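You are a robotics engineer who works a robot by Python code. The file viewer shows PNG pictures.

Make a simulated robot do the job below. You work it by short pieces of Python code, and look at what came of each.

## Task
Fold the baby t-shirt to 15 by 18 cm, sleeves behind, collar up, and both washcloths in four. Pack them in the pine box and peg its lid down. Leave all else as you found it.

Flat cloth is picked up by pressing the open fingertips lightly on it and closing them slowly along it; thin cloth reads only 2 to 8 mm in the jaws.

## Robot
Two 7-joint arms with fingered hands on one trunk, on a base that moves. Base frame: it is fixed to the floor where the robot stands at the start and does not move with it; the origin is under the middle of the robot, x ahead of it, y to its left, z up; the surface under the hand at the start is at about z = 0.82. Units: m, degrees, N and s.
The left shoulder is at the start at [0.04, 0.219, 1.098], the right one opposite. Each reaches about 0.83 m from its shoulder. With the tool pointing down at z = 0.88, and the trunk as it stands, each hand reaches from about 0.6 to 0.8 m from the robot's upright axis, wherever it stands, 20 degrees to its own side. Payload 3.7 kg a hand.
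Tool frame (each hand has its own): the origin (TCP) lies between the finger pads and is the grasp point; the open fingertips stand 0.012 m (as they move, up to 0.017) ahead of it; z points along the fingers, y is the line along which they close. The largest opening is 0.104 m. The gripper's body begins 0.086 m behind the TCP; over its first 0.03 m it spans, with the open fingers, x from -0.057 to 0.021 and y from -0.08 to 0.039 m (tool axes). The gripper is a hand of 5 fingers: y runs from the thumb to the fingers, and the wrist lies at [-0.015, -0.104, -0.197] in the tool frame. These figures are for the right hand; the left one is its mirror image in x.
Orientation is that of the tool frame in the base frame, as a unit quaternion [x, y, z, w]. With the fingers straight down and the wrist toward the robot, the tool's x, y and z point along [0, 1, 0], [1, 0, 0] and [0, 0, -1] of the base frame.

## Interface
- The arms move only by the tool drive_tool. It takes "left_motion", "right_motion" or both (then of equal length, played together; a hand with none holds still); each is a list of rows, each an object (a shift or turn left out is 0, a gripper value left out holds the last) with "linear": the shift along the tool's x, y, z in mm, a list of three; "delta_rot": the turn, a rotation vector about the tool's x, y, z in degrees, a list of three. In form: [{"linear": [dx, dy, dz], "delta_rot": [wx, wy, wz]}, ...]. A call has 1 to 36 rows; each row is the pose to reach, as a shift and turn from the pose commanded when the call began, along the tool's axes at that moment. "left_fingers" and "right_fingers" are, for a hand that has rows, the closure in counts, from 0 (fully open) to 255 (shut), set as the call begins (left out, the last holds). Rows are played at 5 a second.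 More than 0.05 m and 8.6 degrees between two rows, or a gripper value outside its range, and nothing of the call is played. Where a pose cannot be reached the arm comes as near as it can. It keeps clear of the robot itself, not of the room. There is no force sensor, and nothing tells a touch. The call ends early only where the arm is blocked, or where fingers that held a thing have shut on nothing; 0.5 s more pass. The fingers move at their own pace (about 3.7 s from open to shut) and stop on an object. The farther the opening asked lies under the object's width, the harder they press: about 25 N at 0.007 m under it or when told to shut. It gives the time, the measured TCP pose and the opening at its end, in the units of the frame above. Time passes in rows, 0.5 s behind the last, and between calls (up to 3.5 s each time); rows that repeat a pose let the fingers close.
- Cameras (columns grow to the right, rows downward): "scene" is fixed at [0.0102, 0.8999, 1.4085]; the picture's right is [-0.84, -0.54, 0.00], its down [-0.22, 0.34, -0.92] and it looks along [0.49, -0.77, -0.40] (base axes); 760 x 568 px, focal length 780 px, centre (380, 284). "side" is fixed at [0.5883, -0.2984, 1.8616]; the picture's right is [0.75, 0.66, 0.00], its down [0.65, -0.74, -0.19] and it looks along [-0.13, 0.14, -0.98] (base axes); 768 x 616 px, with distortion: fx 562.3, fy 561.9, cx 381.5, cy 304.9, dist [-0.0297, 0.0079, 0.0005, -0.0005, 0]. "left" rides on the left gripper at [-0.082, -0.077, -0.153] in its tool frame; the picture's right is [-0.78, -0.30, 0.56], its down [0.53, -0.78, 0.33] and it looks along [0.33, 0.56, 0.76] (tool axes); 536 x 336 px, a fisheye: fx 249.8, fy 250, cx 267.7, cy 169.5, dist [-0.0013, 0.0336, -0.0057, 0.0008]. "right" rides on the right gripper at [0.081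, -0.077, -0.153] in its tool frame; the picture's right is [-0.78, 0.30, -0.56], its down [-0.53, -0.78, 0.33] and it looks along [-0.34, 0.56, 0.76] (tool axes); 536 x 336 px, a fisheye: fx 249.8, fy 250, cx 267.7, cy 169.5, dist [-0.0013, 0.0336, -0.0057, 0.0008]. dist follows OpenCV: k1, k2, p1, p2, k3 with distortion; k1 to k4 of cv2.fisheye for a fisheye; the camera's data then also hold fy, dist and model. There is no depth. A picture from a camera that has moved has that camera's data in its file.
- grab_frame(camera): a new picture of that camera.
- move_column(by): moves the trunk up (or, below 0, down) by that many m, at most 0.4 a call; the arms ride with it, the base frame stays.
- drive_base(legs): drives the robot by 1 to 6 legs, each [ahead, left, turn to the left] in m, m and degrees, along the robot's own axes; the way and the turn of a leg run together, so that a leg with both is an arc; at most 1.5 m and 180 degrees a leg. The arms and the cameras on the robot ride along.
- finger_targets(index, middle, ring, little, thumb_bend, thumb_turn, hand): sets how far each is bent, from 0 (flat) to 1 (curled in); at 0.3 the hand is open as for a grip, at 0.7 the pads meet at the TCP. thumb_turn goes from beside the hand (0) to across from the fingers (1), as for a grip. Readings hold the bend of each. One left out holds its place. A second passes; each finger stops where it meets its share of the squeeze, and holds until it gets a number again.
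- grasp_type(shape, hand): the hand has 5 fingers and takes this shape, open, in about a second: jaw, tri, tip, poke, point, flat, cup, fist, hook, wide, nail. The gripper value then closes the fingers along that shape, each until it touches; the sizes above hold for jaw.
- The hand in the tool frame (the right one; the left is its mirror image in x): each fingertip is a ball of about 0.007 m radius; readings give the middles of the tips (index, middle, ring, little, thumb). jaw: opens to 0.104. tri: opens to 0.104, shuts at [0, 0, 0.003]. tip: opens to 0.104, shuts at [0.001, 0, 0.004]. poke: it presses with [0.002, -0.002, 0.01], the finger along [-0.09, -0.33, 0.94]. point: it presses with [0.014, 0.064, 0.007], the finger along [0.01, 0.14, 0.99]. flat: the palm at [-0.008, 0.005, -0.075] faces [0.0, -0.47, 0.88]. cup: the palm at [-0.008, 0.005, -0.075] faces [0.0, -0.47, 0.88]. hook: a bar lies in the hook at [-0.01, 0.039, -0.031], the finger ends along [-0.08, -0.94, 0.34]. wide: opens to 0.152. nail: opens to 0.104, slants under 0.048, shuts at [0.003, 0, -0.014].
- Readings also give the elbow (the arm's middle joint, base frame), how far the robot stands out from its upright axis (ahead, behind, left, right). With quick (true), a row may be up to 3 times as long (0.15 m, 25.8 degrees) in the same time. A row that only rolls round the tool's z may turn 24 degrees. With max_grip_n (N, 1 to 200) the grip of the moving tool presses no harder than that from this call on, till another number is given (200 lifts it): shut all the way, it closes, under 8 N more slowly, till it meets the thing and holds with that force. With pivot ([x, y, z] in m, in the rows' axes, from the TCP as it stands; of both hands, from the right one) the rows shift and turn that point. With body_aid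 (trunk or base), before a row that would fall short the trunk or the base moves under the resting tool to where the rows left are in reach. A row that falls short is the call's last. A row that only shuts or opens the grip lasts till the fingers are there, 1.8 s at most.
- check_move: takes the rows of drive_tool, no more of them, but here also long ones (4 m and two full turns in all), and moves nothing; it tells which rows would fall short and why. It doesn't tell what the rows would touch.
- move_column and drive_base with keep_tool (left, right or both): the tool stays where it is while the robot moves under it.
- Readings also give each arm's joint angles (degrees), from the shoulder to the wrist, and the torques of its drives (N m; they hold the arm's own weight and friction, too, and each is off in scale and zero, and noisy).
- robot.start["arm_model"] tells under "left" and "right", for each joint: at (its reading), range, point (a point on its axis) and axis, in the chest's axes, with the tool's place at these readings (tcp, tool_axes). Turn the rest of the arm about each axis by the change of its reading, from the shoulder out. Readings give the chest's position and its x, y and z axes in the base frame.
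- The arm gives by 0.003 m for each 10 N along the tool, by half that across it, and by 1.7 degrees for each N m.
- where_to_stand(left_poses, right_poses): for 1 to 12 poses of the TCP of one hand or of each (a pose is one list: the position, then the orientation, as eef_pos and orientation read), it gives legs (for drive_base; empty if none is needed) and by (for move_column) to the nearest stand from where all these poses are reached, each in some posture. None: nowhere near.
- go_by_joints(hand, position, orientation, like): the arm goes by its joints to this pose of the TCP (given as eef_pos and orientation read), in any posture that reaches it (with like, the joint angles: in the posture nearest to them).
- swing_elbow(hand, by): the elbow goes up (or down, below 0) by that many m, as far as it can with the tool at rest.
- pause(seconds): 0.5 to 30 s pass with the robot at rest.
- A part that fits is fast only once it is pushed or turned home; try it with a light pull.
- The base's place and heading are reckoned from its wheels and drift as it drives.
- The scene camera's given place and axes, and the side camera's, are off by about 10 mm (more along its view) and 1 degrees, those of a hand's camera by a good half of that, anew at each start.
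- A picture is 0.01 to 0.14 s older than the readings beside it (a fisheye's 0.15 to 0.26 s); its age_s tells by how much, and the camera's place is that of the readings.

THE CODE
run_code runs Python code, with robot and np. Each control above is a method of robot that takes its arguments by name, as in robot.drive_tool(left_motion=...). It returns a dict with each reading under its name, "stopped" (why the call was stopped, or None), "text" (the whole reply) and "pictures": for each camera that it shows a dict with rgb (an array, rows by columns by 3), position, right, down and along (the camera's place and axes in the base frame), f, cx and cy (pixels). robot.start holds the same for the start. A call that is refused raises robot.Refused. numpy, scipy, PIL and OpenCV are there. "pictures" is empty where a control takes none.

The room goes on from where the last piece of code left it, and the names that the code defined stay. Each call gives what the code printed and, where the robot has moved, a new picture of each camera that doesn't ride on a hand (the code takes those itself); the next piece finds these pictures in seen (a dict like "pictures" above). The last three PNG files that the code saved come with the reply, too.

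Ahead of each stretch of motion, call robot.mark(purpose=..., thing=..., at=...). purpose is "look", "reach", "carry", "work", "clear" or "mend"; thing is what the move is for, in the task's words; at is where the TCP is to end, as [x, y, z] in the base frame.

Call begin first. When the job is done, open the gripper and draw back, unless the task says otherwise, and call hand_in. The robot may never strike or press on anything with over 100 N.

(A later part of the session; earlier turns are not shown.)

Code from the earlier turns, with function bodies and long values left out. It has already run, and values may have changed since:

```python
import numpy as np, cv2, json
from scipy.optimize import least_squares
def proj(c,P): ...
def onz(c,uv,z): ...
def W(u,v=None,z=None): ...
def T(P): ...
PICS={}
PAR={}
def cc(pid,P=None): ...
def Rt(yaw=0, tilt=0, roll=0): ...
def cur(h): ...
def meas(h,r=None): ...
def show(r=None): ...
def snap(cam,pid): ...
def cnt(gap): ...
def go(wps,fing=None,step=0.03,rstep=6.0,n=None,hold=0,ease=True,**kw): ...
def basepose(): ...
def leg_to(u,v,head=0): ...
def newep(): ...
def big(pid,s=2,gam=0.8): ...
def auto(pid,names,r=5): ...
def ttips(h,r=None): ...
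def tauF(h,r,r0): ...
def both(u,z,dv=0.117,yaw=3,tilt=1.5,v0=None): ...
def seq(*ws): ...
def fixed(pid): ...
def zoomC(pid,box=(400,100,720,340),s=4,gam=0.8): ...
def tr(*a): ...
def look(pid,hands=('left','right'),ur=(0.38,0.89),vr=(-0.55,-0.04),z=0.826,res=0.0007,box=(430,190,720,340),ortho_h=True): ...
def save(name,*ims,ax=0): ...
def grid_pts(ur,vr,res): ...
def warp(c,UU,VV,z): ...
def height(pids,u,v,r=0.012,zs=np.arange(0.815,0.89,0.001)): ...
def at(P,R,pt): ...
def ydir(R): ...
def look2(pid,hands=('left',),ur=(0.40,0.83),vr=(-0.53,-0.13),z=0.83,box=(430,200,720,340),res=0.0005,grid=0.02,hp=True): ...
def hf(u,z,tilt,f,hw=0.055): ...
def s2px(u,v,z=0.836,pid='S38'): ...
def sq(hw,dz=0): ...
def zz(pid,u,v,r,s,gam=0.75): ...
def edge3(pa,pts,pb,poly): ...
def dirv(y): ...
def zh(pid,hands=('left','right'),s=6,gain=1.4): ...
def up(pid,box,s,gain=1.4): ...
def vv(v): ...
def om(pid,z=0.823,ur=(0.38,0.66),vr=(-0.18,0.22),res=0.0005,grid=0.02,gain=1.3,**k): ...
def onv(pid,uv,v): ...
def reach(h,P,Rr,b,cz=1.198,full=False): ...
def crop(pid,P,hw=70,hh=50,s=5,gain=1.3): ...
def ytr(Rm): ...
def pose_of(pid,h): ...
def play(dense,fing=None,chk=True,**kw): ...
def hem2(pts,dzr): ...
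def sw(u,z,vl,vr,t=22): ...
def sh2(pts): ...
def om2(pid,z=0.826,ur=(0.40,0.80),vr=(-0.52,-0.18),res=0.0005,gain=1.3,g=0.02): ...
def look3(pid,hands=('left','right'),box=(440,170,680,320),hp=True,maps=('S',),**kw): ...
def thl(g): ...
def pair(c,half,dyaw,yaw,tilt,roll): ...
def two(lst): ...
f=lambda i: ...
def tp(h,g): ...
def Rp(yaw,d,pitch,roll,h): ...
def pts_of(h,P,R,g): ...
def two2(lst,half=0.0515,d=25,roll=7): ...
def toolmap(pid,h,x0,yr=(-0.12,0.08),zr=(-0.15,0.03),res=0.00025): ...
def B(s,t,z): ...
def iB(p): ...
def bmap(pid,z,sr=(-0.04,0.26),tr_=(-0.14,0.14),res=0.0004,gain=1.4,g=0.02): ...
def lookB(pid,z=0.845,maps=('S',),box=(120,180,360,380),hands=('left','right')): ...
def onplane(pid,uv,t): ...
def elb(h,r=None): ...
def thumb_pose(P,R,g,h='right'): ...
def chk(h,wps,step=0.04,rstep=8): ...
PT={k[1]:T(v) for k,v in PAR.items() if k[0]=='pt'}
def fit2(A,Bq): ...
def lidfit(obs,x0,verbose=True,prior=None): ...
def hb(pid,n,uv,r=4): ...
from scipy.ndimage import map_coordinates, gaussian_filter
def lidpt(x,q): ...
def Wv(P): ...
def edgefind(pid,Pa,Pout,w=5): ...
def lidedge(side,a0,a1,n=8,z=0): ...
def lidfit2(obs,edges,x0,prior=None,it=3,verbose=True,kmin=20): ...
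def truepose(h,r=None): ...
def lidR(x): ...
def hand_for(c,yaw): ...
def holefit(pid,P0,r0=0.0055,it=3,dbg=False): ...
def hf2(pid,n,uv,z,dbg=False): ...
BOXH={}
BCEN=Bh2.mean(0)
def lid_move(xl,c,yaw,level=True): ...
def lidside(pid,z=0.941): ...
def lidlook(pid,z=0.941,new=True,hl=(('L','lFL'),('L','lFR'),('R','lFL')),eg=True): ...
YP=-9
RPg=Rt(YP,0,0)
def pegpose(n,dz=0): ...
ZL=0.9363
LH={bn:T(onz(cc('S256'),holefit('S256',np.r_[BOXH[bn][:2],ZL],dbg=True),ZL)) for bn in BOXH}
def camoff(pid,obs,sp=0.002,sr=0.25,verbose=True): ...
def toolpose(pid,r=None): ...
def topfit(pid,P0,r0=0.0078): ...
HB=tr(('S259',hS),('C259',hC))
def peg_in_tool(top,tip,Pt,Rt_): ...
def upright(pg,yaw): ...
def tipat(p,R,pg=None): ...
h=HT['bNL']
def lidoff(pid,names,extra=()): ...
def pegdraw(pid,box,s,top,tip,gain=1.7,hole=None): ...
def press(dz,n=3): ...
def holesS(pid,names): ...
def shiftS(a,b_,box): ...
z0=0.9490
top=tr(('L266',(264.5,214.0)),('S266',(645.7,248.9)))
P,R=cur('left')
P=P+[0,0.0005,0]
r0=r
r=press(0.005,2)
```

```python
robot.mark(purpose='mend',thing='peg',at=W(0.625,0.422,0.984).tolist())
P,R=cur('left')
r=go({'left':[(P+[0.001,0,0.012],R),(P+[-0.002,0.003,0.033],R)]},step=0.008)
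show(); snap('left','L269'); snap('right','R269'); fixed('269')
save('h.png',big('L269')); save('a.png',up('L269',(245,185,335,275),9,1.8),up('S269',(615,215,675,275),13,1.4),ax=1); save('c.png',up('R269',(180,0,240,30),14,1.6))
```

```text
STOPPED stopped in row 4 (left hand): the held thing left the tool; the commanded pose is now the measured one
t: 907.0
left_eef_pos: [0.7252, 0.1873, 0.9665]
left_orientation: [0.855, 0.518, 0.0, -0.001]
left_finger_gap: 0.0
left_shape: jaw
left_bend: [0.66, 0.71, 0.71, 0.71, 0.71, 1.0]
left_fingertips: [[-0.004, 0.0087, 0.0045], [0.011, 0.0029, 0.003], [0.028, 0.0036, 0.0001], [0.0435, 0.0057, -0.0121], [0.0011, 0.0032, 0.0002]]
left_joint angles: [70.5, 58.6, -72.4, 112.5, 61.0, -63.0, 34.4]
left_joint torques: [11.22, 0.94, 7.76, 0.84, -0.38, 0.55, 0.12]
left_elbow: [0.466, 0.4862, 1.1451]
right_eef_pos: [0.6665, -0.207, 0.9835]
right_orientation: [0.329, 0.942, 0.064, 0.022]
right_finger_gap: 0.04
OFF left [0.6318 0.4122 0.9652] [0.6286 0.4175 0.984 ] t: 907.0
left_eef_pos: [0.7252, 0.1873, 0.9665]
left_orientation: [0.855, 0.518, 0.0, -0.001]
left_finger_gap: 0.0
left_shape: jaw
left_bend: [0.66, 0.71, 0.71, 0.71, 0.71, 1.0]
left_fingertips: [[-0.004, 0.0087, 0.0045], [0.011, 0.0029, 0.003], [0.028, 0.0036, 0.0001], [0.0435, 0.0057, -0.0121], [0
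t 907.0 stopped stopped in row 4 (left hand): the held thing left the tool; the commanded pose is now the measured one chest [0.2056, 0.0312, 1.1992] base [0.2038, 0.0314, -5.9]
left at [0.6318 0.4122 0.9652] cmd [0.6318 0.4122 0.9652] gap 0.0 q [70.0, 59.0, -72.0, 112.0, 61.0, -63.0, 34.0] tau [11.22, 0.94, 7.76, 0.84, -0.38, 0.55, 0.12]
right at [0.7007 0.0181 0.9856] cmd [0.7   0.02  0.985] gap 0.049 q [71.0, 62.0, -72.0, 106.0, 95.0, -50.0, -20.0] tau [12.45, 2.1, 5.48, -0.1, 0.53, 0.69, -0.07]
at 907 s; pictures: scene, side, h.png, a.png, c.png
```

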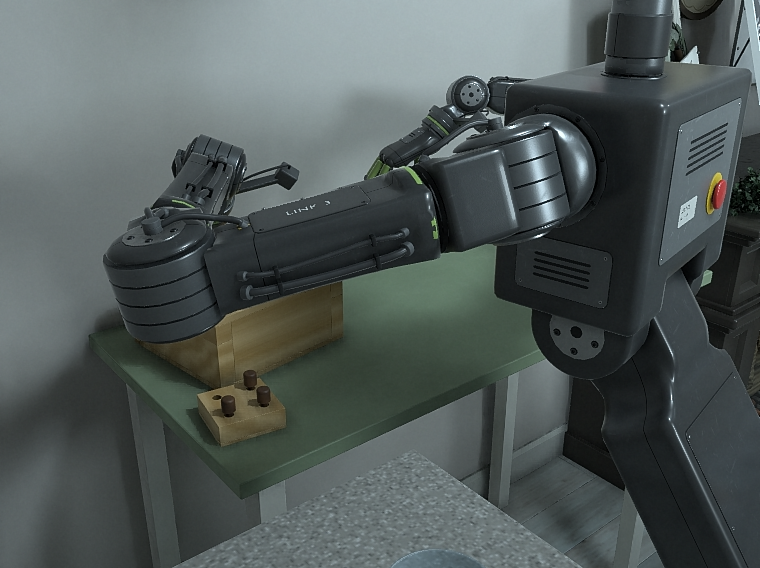

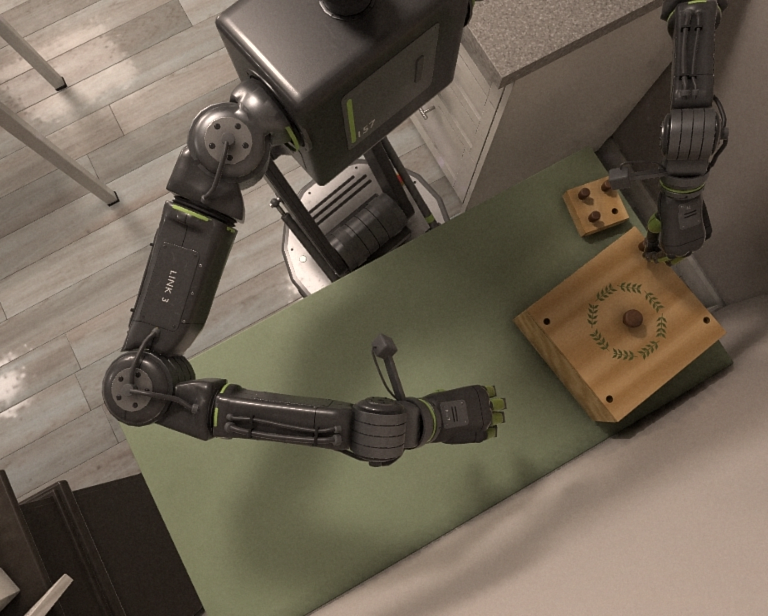

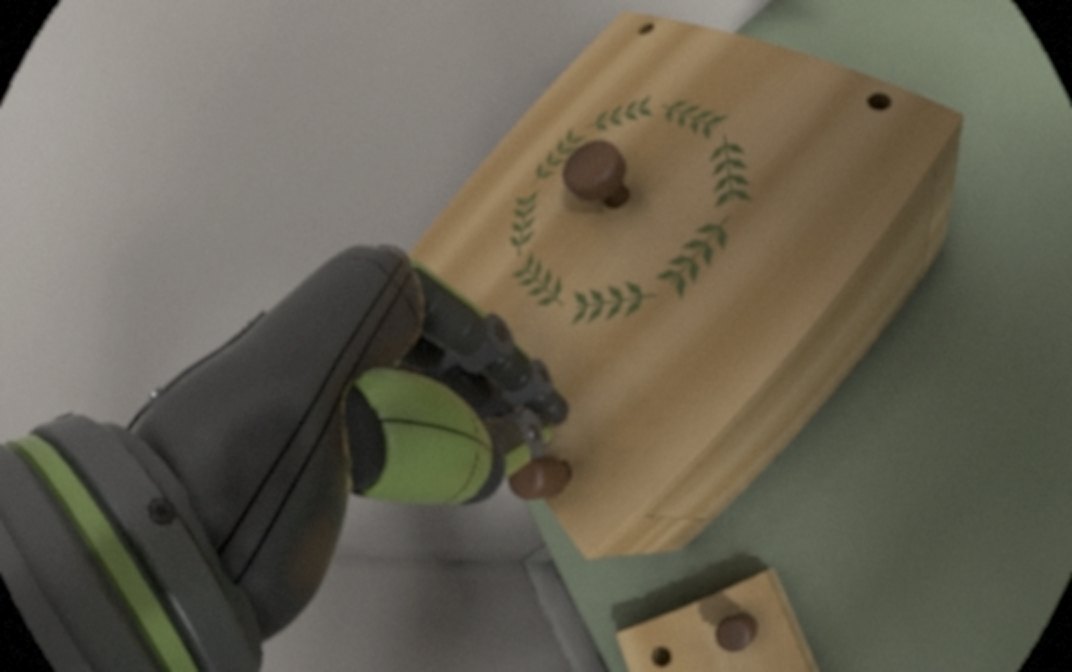

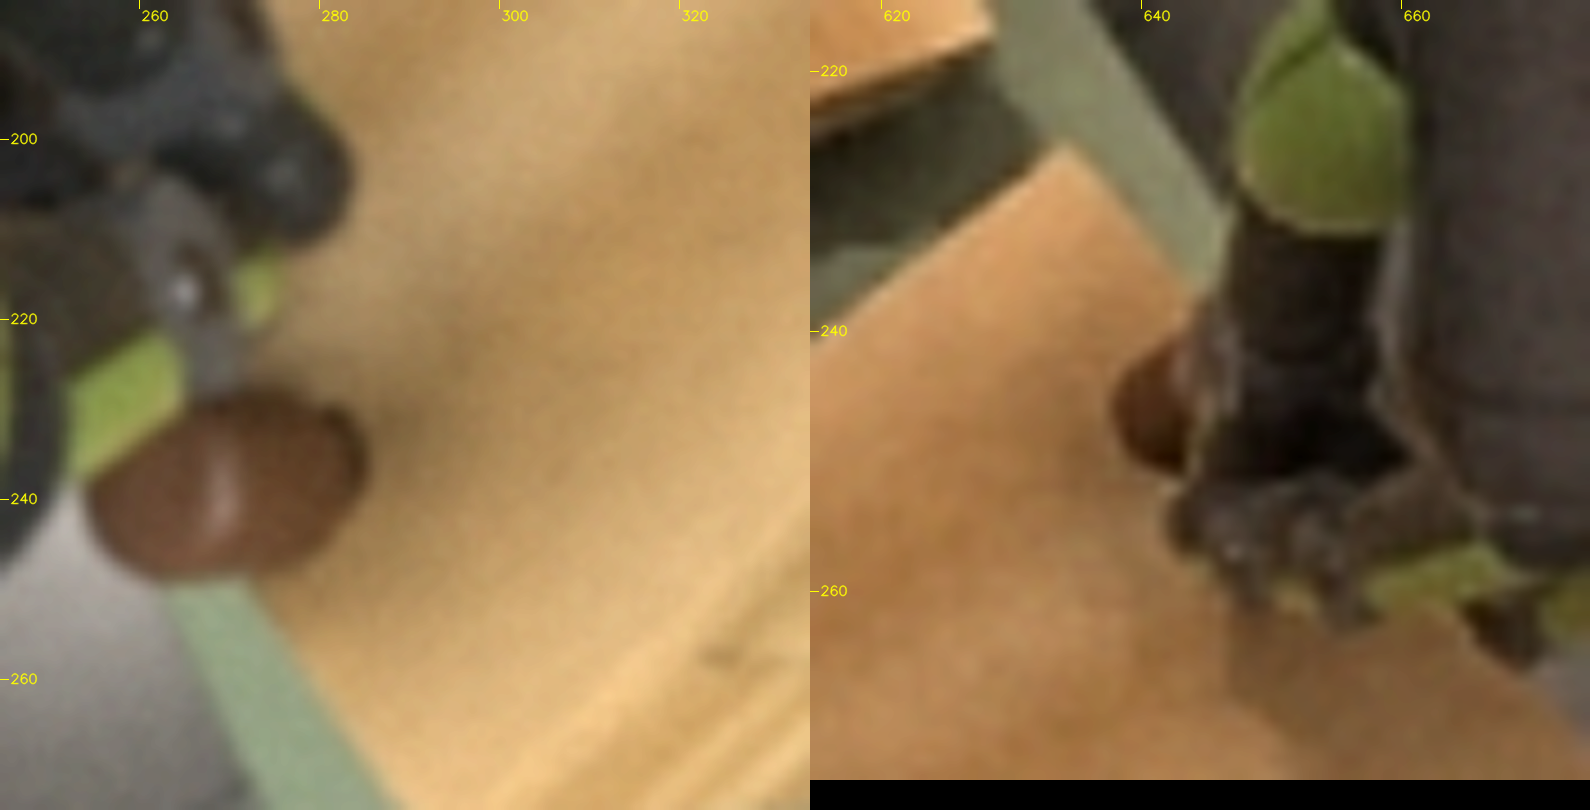

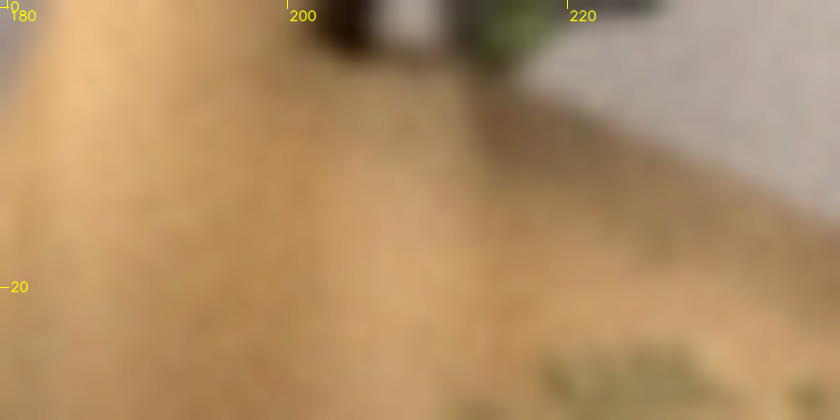

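```python
P,R=cur('left'); R=Rt(YP,0,0)
r=play({'left':[(P+[0.001,0.002,dz],R) for dz in(0.006,0.014,0.022)]},fing={'left':250})
r=go({'left':[((0.60,0.44,0.995),R)]},fing={'left':cnt(0.028)},n=5)
show(); snap('left','L270'); snap('right','R270'); fixed('270')
save('h.png',big('L270')); save('a.png',up('L270',(250,150,340,240),9,1.6),up('S270',(615,215,675,275),13,1.4),ax=1); save('c.png',up('R270',(180,0,240,30),14,1.6))
```

```text
t 910.1 stopped None chest [0.2055, 0.0315, 1.1992] base [0.2039, 0.0313, -5.9]
left at [0.6002 0.4394 0.9948] cmd [0.6   0.44  0.995] gap 0.0251 q [72.0, 66.0, -69.0, 117.0, 67.0, -64.0, 31.0] tau [10.28, 1.02, 7.7, 0.17, -0.47, 0.52, 0.2]
right at [0.7007 0.0185 0.9856] cmd [0.7   0.02  0.985] gap 0.049 q [71.0, 62.0, -72.0, 106.0, 95.0, -50.0, -20.0] tau [12.22, 2.36, 5.55, 0.02, 0.48, 0.74, -0.05]
at 910 s; pictures: scene, side, h.png, a.png, c.png
```

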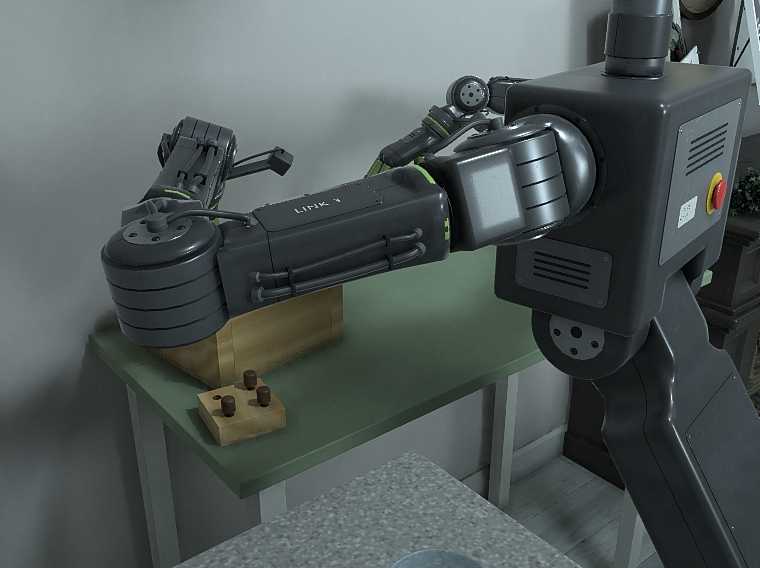

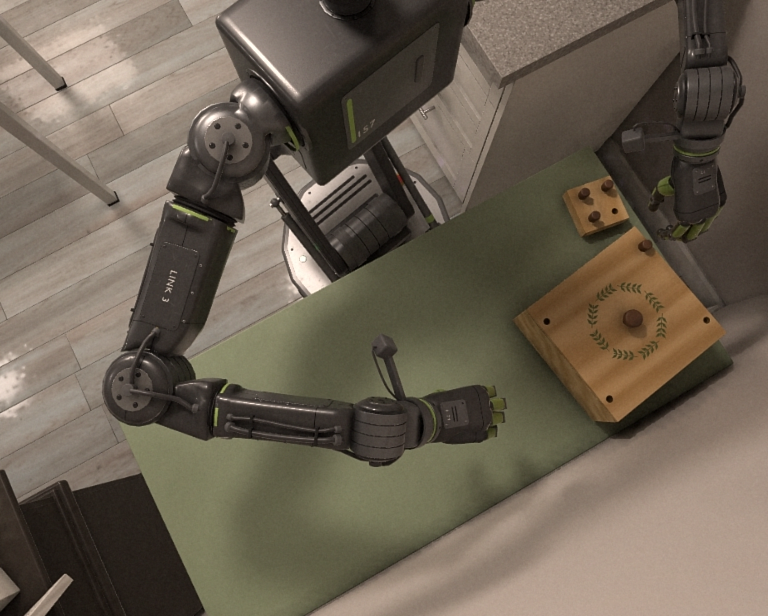

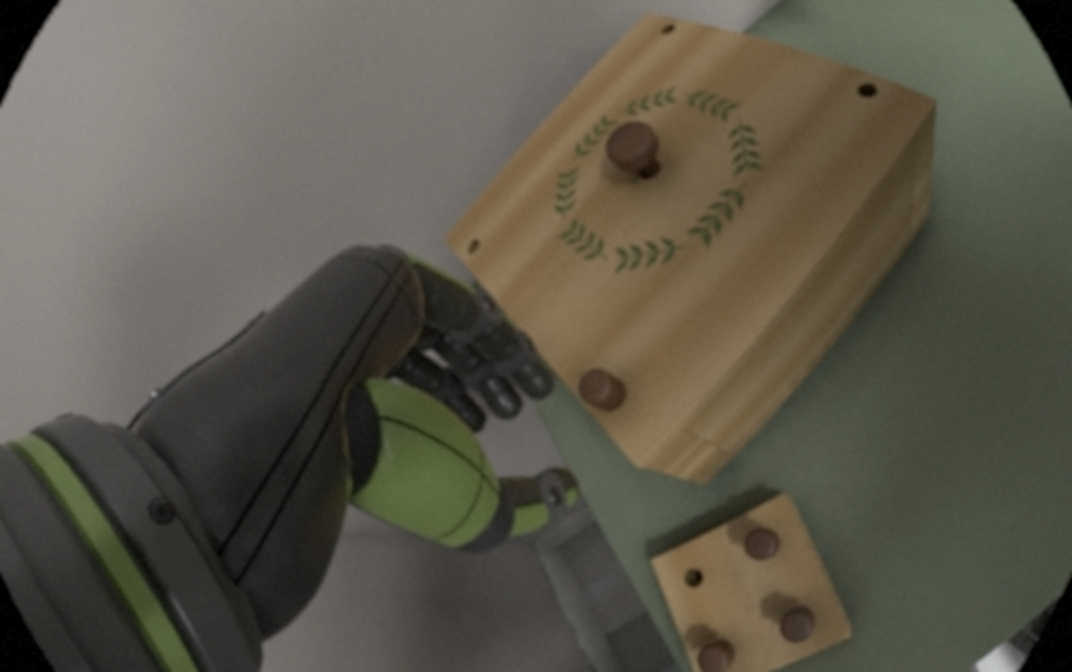

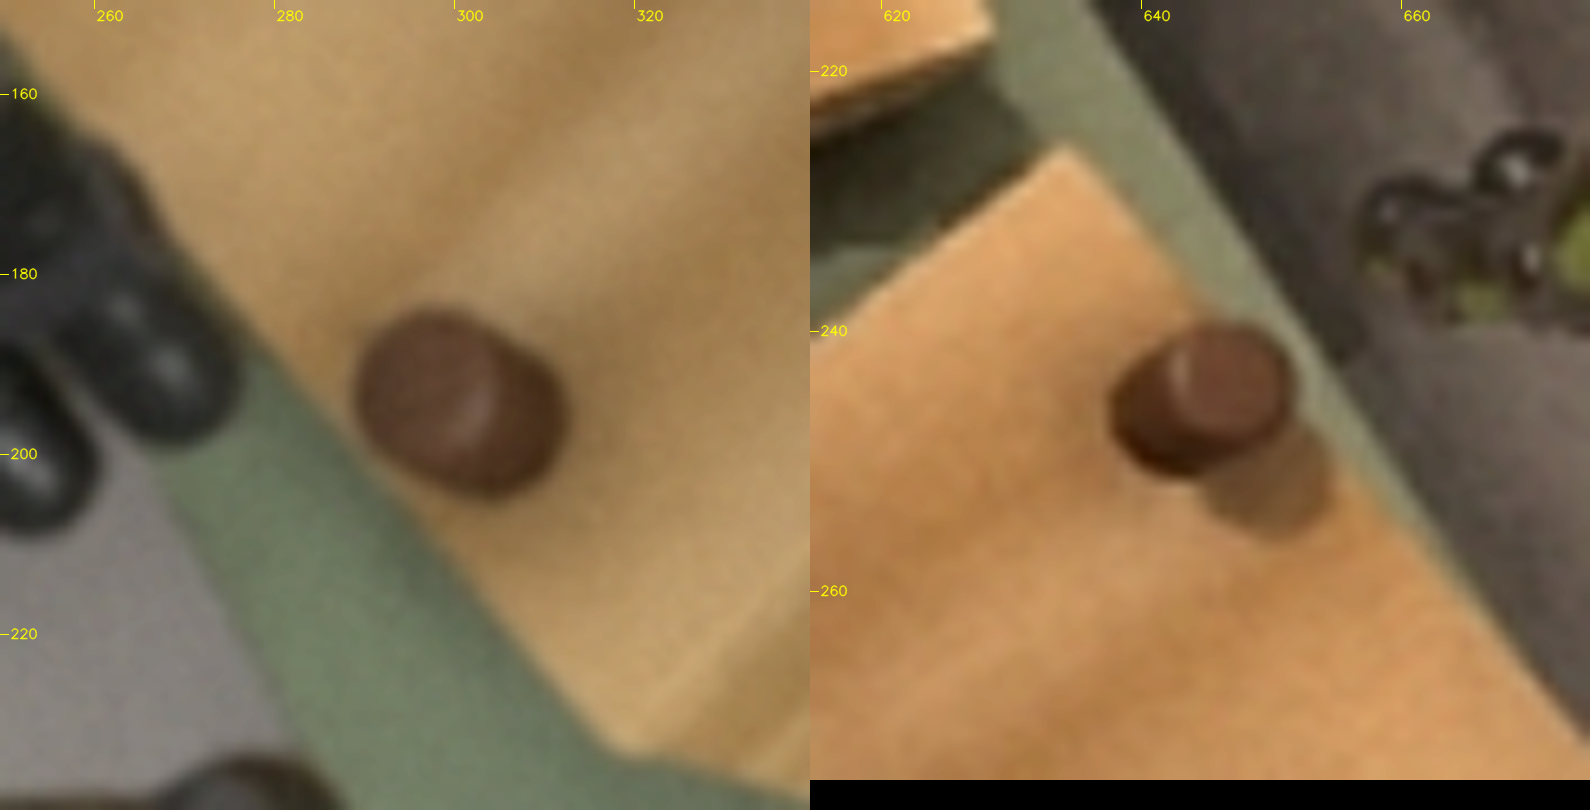

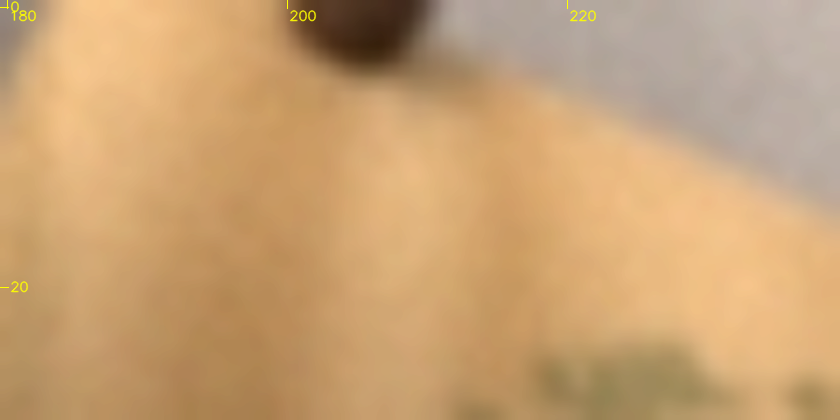

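```python
def rigid(p,x):
    th=np.radians(x[2]); Rm=np.array([[np.cos(th),-np.sin(th)],[np.sin(th),np.cos(th)]]); q=np.array(p,float).copy(); q[...,:2]=(q[...,:2]-BCEN[:2])@Rm.T+BCEN[:2]+x[:2]; return q
def face(sr,trr,zr,d=0.0015):
    g=[np.arange(a,b_+1e-9,d) if b_>a else np.array([a]) for a,b_ in(sr,trr,zr)]
    return np.array([B(s,t,z) for s in g[0] for t in g[1] for z in g[2]])
FACES={'C':[face((-0.0095,-0.0095),(-0.127,0.02),(0.814,0.88)),face((-0.0095,-0.0095),(0.06,0.124),(0.862,0.905)),face((0.0,0.12),(0.121,0.121),(0.814,0.845))],
       'S':[face((-0.016,0.226),(-0.121,-0.121),(0.80,0.915),0.002)]}
def boxfit(a,b_,x0=(0,0,0),cams='CS',faces=None):
    D=[]
    for cam in cams:
        for F in (faces or FACES)[cam]:
            for sg in (1,):
                A=gaussian_filter(PICS[cam+a]['c']['rgb'].astype(float),(0.9,0.9,0)); Bq=gaussian_filter(PICS[cam+b_]['c']['rgb'].astype(float),(0.9,0.9,0))
                uv=proj(cc(cam+a),Wv(F)); D.append((cc(cam+b_),F,Bq,np.stack([map_coordinates(A[...,i],[uv[:,1],uv[:,0]],order=1) for i in(0,1)],-1)))
    def res(x):
        out=[]
        for c,F,Bq,ref in D:
            uv=proj(c,Wv(rigid(F,np.r_[x[:2]*1e-3,x[2]]))); v=np.stack([map_coordinates(Bq[...,i],[uv[:,1],uv[:,0]],order=1) for i in(0,1)],-1)
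            out.append((v*ref.mean()/v.mean()-ref).ravel())
        return np.concatenate(out)
    s=least_squares(res,np.array(x0,float)+1e-3,jac='3-point',diff_step=None,loss='soft_l1',f_scale=3)
    print(a,'->',b_,'box shift mm',s.x[:2].round(2),'turn',s.x[2].round(3),'rms',np.sqrt(np.mean(s.fun**2)).round(2)); return np.r_[s.x[:2]*1e-3,s.x[2]]
def lidS(pid,guess,names=('bFL','bFR','bNR')):
    o={n:T(onz(cc(pid),holefit(pid,guess[n]),ZL)) for n in names}
    s=least_squares(lambda x:np.concatenate([(rigid(LH0[n],x)-o[n])[:2] for n in names])*1e3,[0,0,0],x_scale=[1e-3,1e-3,1])
    print(pid,'lid shift mm',(s.x[:2]*1e3).round(2),'turn',s.x[2].round(3),'res',s.fun.round(1)); return s.x
LH0=dict(LH); BOXH0=dict(BOXH)
gs={n:T(onz(cc('S270'),np.array(uv,float),ZL)) for n,uv in dict(bFL=(706.5,320),bFR=(609.5,398.5),bNR=(547,321)).items()}
xlid=lidS('S270',gs)
for p in('264','266'): boxfit('260',p); lidS('S'+p,LH0)
xb=boxfit('260','270',(xlid[0]*1e3,xlid[1]*1e3,xlid[2]))
LH={n:rigid(LH0[n],xlid) for n in LH0}; BOXH={n:rigid(BOXH0[n],xb) for n in BOXH0}
print({n:((LH[n]-BOXH[n])[:2]*1e3).round(1).tolist() for n in LH})
lidoff('L270',['bNR','bFR','bFL'],[(HB,holefit('L270',HB),0.5)]); top=tr(('L270',(296.8,192.6)),('S270',(647.0,243.4))); print('top-lid hole',(top-LH['bNL'])*1000)
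```

```text
S270 lid shift mm [-8.77  8.8 ] turn -0.314 res [-0.  -0.1  0.   0.   0.   0.1]
260 -> 264 box shift mm [-0.87  0.1 ] turn 0.252 rms 2.33
S264 lid shift mm [-0.7 -0. ] turn 0.25 res [ 0. -0. -0.  0.  0.  0.]
260 -> 266 box shift mm [0.   0.19] turn -0.023 rms 1.71
S266 lid shift mm [0.03 0.1 ] turn -0.041 res [-0.  0.  0. -0.  0.  0.]
260 -> 270 box shift mm [-7.19  8.58] turn -0.296 rms 3.57
{'bNL': [-1.4, -0.2], 'bFL': [-1.5, -0.3], 'bFR': [-1.6, 0.1], 'bNR': [-1.2, 0.5]}
L270 off mm [-0.9  0.2  1.8] deg [ 0.03 -0.14 -0.08] res [[0.0, 0.1], [0.0, -0.1], [-0.1, -0.0], [0.0, 0.1]]
[0.6247 0.4223 0.9533] [[0.2, -0.0], [0.1, -0.0]]
top-lid hole [ 0.4369 -0.4074 16.9596]
at 910 s; pictures: none, as the robot has not moved
```

```python
GP=np.array([0.002,0.002,0.0]); DB=np.array([0.0018,0.0012,-0.002])
def pegpose(n,dz=0): return at((PT[n][0],PT[n][1],0.869+dz),RPg,GP)
hv=pegpose('pNL',0.025); robot.mark(purpose='reach',thing='peg',at=W(*pegpose('pNL')[0]).tolist())
r=go({'left':[((0.53,0.462,0.965),RPg),(hv[0]+DB+[0.002,0,0.018],RPg),(hv[0]+DB,RPg)]},step=0.024)
show(); print(elb('left')); snap('left','L271'); fixed('271')
c=cc('L271'); print({n:proj(c,PAR[('pt',n)]).round(1) for n in('pNL','pFR','pNR')},proj(c,W(*HB)))
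save('h.png',big('L271')); save('c.png',up('L271',(220,110,380,270),6,1.4))
```

```text
t 912.5 stopped None chest [0.2047, 0.0317, 1.1993] base [0.2039, 0.0313, -5.9]
left at [0.4914 0.4666 0.8922] cmd [0.4908 0.4676 0.892 ] gap 0.0251 q [54.0, 86.0, -77.0, 130.0, 50.0, -42.0, 37.0] tau [6.07, 5.45, 6.92, 1.67, -0.34, 0.45, 0.11]
right at [0.7007 0.0187 0.9856] cmd [0.7   0.02  0.985] gap 0.049 q [71.0, 62.0, -72.0, 106.0, 95.0, -50.0, -20.0] tau [12.42, 2.57, 5.29, 0.15, 0.48, 0.73, -0.03]
[0.1461 0.6375 1.1777]
{'pNL': array([278.3, 221.5]), 'pFR': array([305.7, 145.5]), 'pNR': array([329. , 192.3])} [275.9789 183.6347]
at 912 s; pictures: scene, side, h.png, c.png
```

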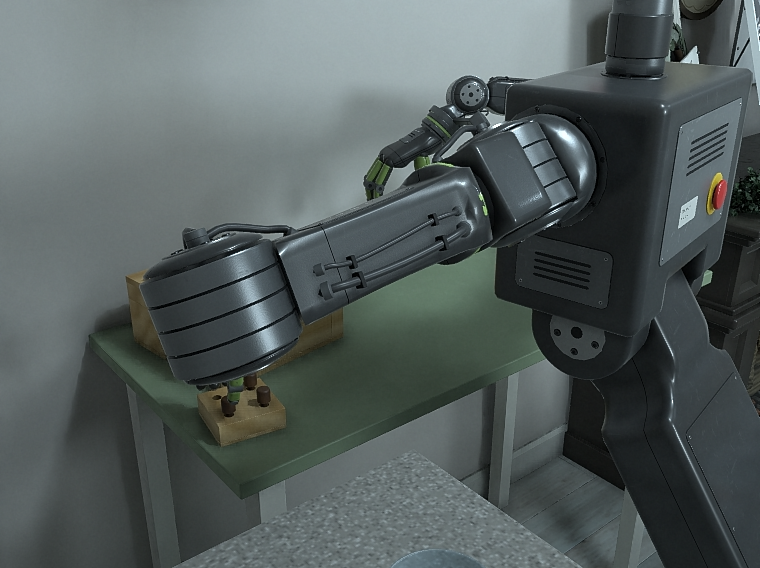

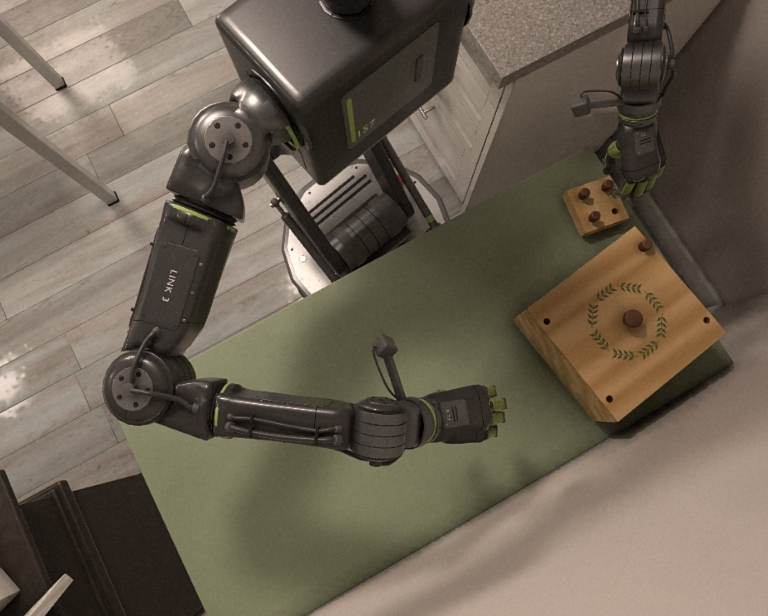

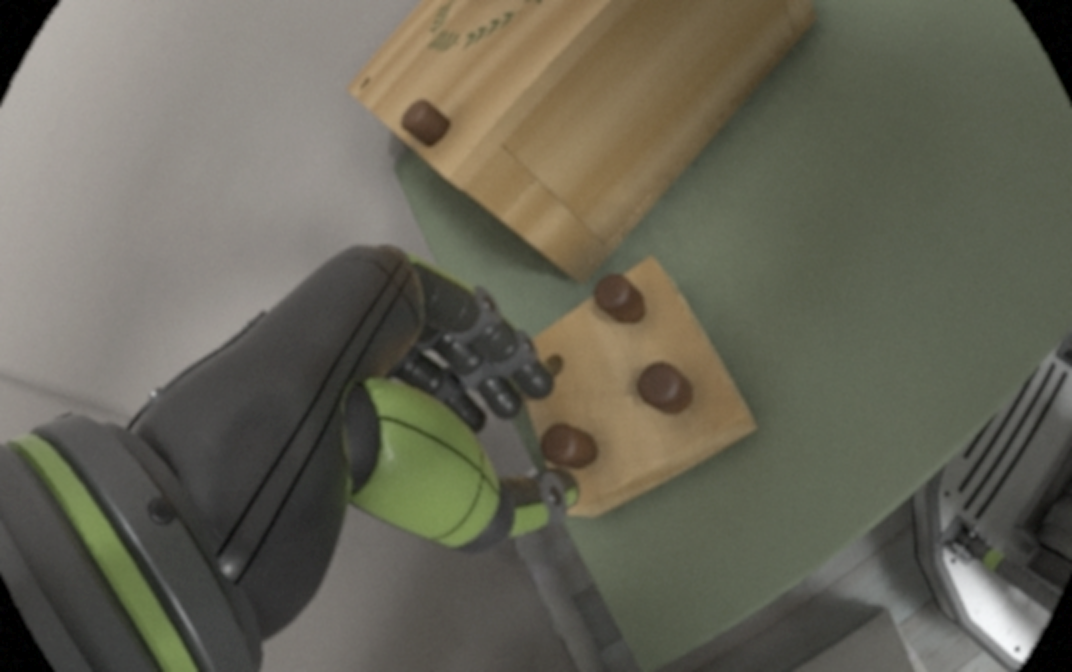

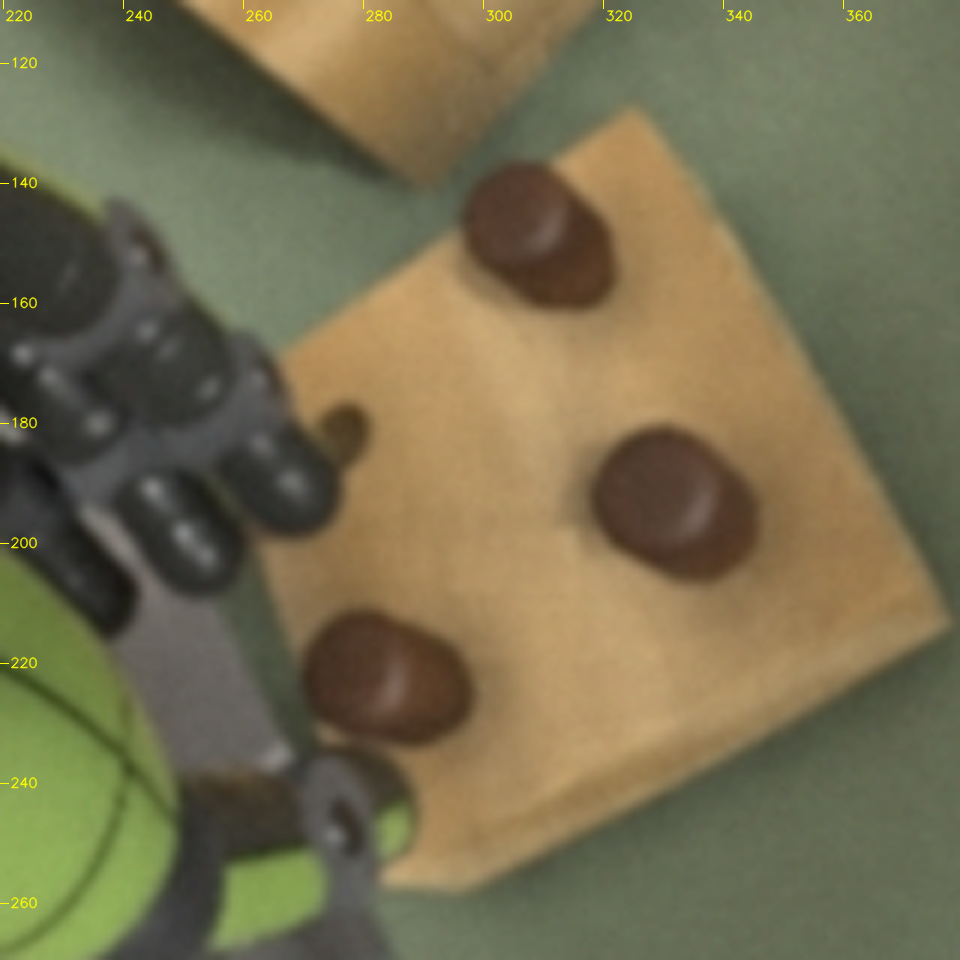

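```python
camoff('L271',[(PT['pNL'],(278.2,220.8),0.7),(PT['pFR'],(305.3,144.2),0.7),(PT['pNR'],(328.2,190.0),0.7)]); Pt,Rt_=toolpose('L271'); print(cur('left')[0]-Pt)
def holding(r): 
    f=np.array(r['left_fingertips']); return min(np.linalg.norm(f[0]-f[4]),np.linalg.norm(f[1]-f[4]))>0.019
def pickpeg(n,D):
    Pg=pegpose(n)[0]+D
    r=go({'left':[(Pg,RPg)]},step=0.012)
    r=go({'left':[(Pg,RPg)]},fing={'left':255},n=4,ease=False,max_grip_n=10); print(r['left_finger_gap'],r['left_fingertips'])
    assert holding(r)
    return Pg
Pg=pickpeg('pNL',0.5*(DB+cur('left')[0]-Pt))
robot.mark(purpose='carry',thing='peg',at=W(*(LH['bFL']+[0,0,0.015])).tolist())
r=go({'left':[(Pg+[0,0,0.035],RPg),(Pg+[0.012,0,0.085],RPg),((0.56,0.462,1.005),RPg)]},step=0.014)
show(); print(r['left_fingertips'],holding(r)); snap('left','L272'); fixed('272')
c=cc('S272'); q=proj(c,W(*meas('left'))).round().astype(int); print(q)
save('h.png',up('L272',(235,180,325,260),10,1.6),up('S272',(q[0]-30,q[1]-25,q[0]+30,q[1]+35),13,1.5),ax=1); save('c.png',big('L272'))
```

```text
L271 off mm [-0.9  0.4 -0.5] deg [ 0.06  0.02 -0.07] res [[-0.3, -0.7], [-0.1, -0.0], [0.3, 0.7]]
[0.0004 0.0005 0.0003]
0.0078 [[-0.0064, 0.013, 0.0047], [0.0114, 0.0132, 0.004], [0.0275, 0.0055, 0.0002], [0.043, 0.0077, -0.0128], [0.0011, -0.0119, 0.0032]]
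t 919.4 stopped None chest [0.2052, 0.0315, 1.1991] base [0.2039, 0.0313, -5.9]
left at [0.5605 0.4616 1.0052] cmd [0.56  0.462 1.005] gap 0.0074 q [72.0, 76.0, -68.0, 123.0, 72.0, -62.0, 28.0] tau [7.54, 1.57, 7.66, 0.01, -0.46, 0.72, 0.15]
right at [0.7007 0.0185 0.9857] cmd [0.7   0.02  0.985] gap 0.049 q [71.0, 62.0, -72.0, 106.0, 95.0, -50.0, -20.0] tau [11.98, 2.52, 5.77, 0.1, 0.5, 0.73, -0.09]
[[-0.0068, 0.0132, 0.0042], [0.0112, 0.0129, 0.0044], [0.0275, 0.0055, 0.0002], [0.043, 0.0077, -0.0128], [0.0001, -0.0122, 0.0025]] True
[660 189]
at 919 s; pictures: scene, side, h.png, c.png
```

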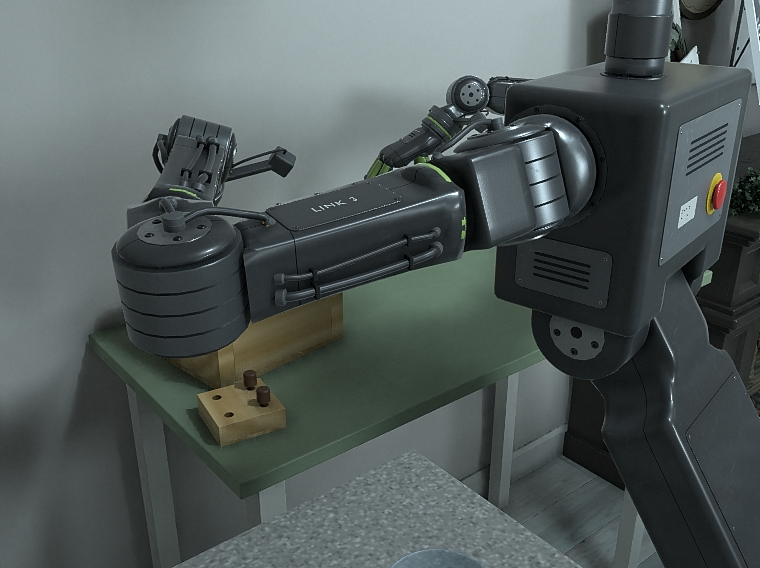

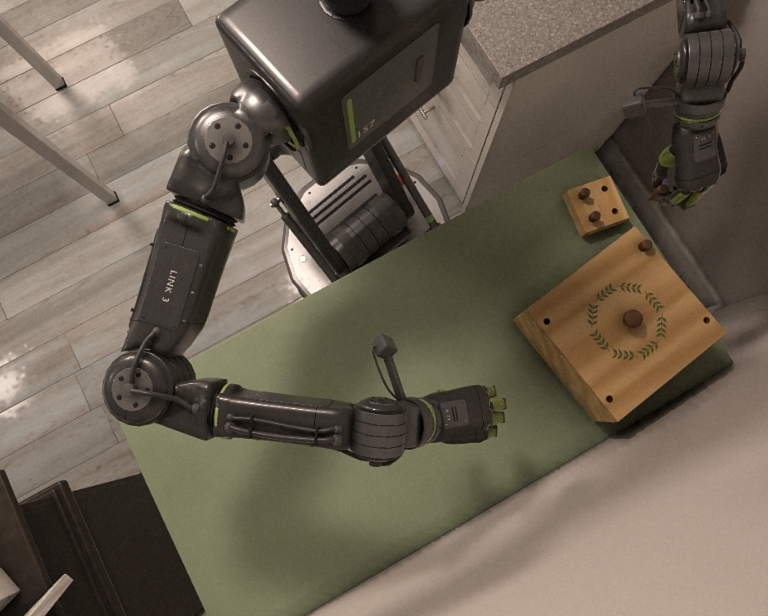

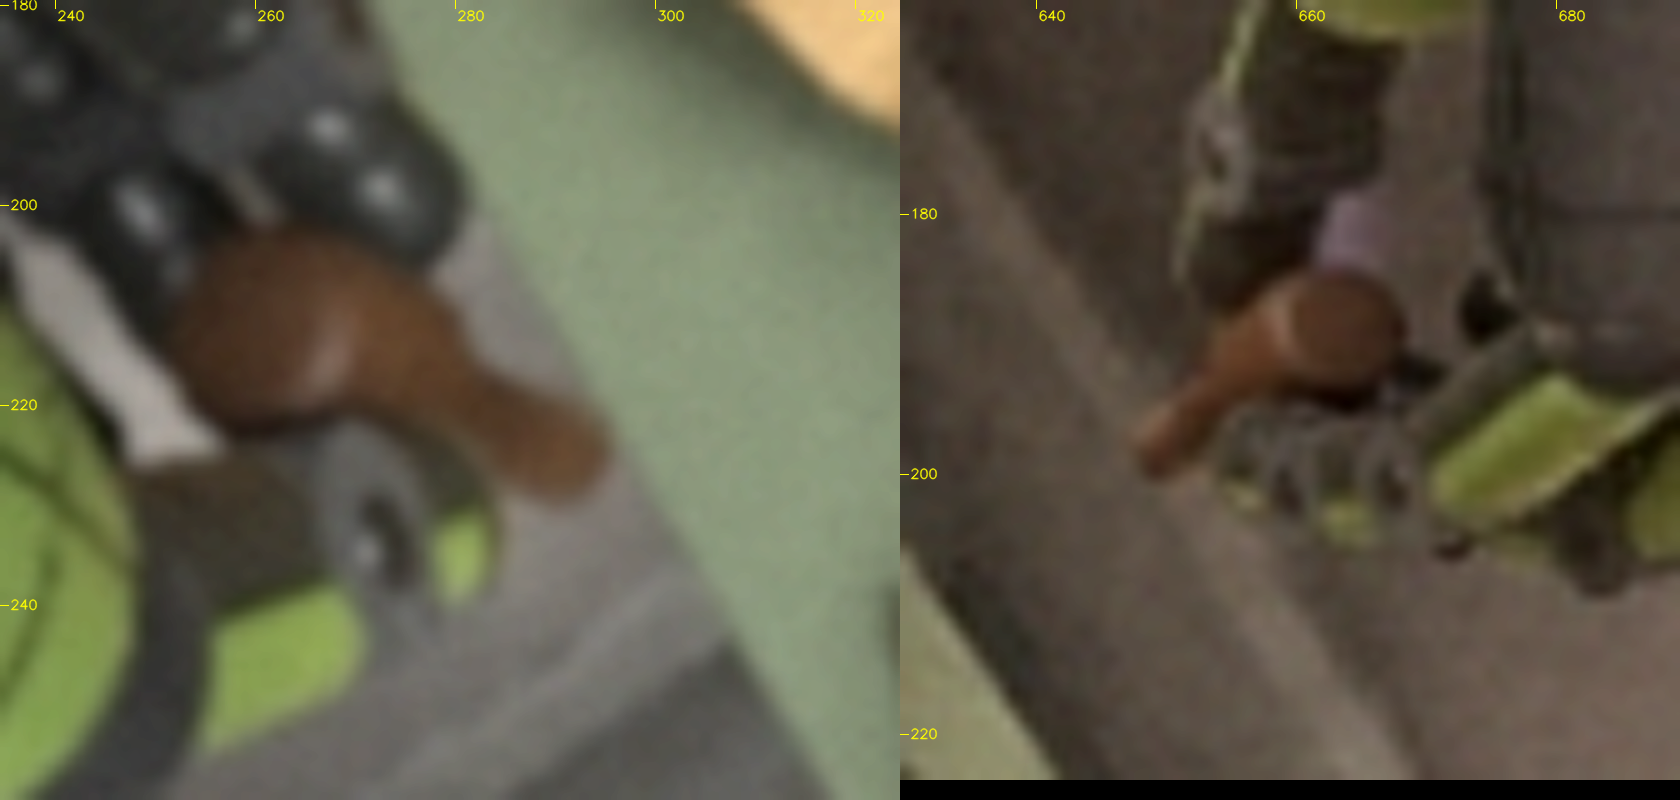

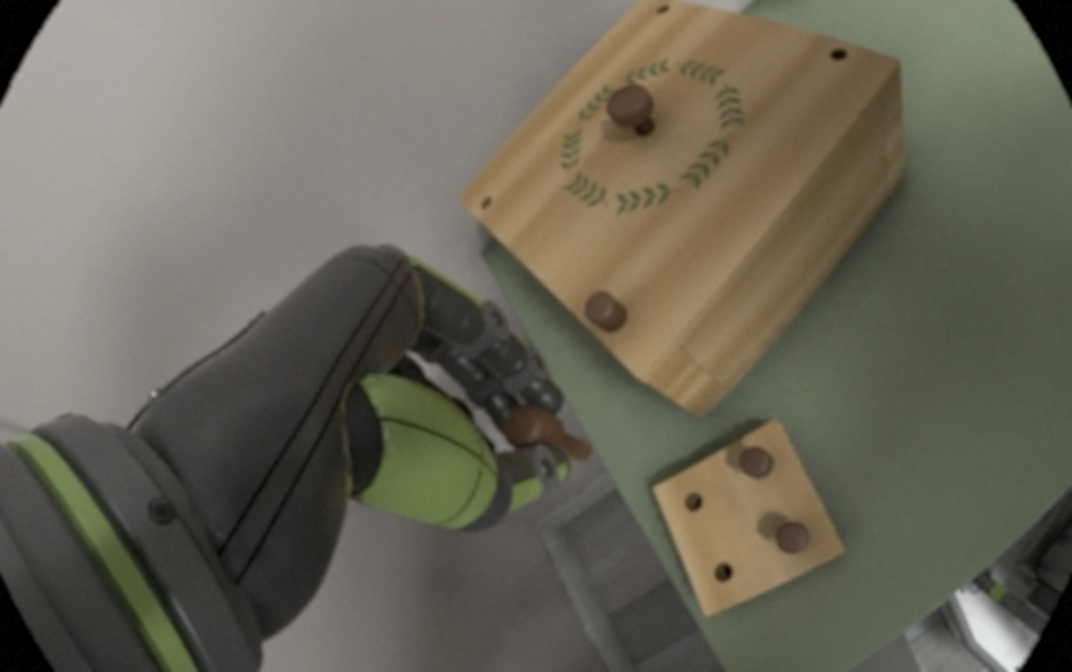

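```python
lidoff('L272',['bNR','bFR','bFL'],[(HB,holefit('L272',HB),0.5)]); Pt,Rt_=toolpose('L272'); print(Pt,meas('left'))
top=tr(('L272',(260.3,212.2)),('S272',(663.4,188.3))); tip=tr(('L272',(290.6,225.0)),('S272',(649.8,198.0)))
PG=peg_in_tool(top,tip,Pt,Rt_); print(np.linalg.norm(top-tip),PG)
save('h.png',pegdraw('L272',(245,195,305,240),16,top,tip),pegdraw('S272',(640,178,675,208),24,top,tip,1.7),ax=1)
```

```text
L272 off mm [-1.5 -0.   2.1] deg [ 0.06 -0.08 -0.1 ] res [[-0.1, 0.1], [0.0, -0.1], [-0.0, -0.2], [0.1, 0.4]]
[0.5592 0.4616 1.0076] [0.5605 0.4616 1.0052]
[0.563  0.463  1.0123] [[-0.1, 0.0], [-0.0, 0.0]]
[0.5614 0.4645 0.9652] [[0.6, -0.1], [0.4, -0.1]]
0.047197038586516714 (array([ 0.002 ,  0.0036, -0.0048]), array([0.003 , 0.0018, 0.0424]))
at 919 s; pictures: h.png
```

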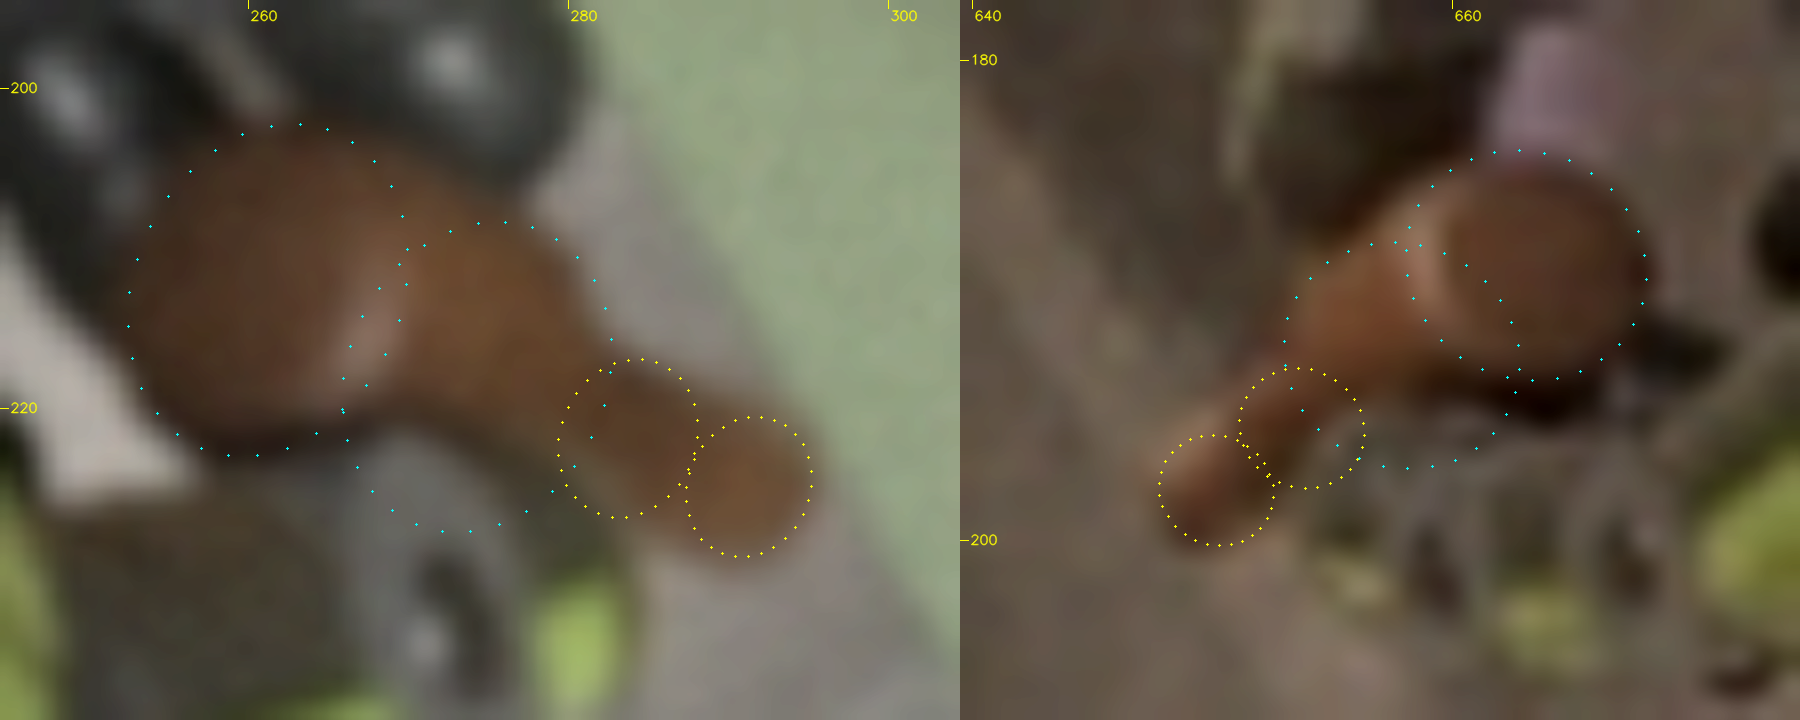

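```python
HT={n:np.r_[0.5*LH[n][:2]+0.5*BOXH[n][:2],ZL] for n in LH}; DCOR=cur('left')[0]-Pt; print(DCOR)
RI=upright(PG,YP); h=HT['bFL']
r=go({'left':[tipat((0.68,0.456,0.973),RI),tipat(h+[-0.008,0,0.02],RI),tipat(h+[0,0,0.0045],RI)]},step=0.024)
show(); print(r['left_fingertips'],holding(r)); rfree=r
snap('left','L273'); snap('right','R273'); fixed('273')
q=proj(cc('S273'),W(*h)).round().astype(int); q2=proj(cc('R273'),W(*h)).round().astype(int); print(q,q2)
save('h.png',up('L273',(245,195,305,240),16,1.7),up('S273',(q[0]-10,q[1]-17,q[0]+25,q[1]+13),24,1.6),ax=1); save('c.png',big('L273'),up('R273',(q2[0]-25,max(q2[1]-25,0),q2[0]+25,q2[1]+10),20,1.5))
```

```text
[ 0.0008  0.0004 -0.0026]
t 922.4 stopped None chest [0.2064, 0.031, 1.1994] base [0.2039, 0.0313, -5.9]
left at [0.7802 0.443  0.9808] cmd [0.7797 0.4441 0.9806] gap 0.0064 q [76.0, 38.0, -70.0, 72.0, 70.0, -58.0, 11.0] tau [15.5, -0.4, 7.39, 1.62, -0.26, 0.79, 0.2]
right at [0.7008 0.018  0.9855] cmd [0.7   0.02  0.985] gap 0.049 q [71.0, 62.0, -72.0, 107.0, 95.0, -50.0, -19.0] tau [12.06, 2.27, 5.73, -0.05, 0.5, 0.68, -0.04]
[[-0.0059, 0.0133, 0.0043], [0.0112, 0.0118, 0.0028], [0.0275, 0.0055, 0.0002], [0.043, 0.0077, -0.0128], [0.0007, -0.0127, 0.0037]] True
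[706 320] [271  33]
at 922 s; pictures: scene, side, h.png, c.png
```

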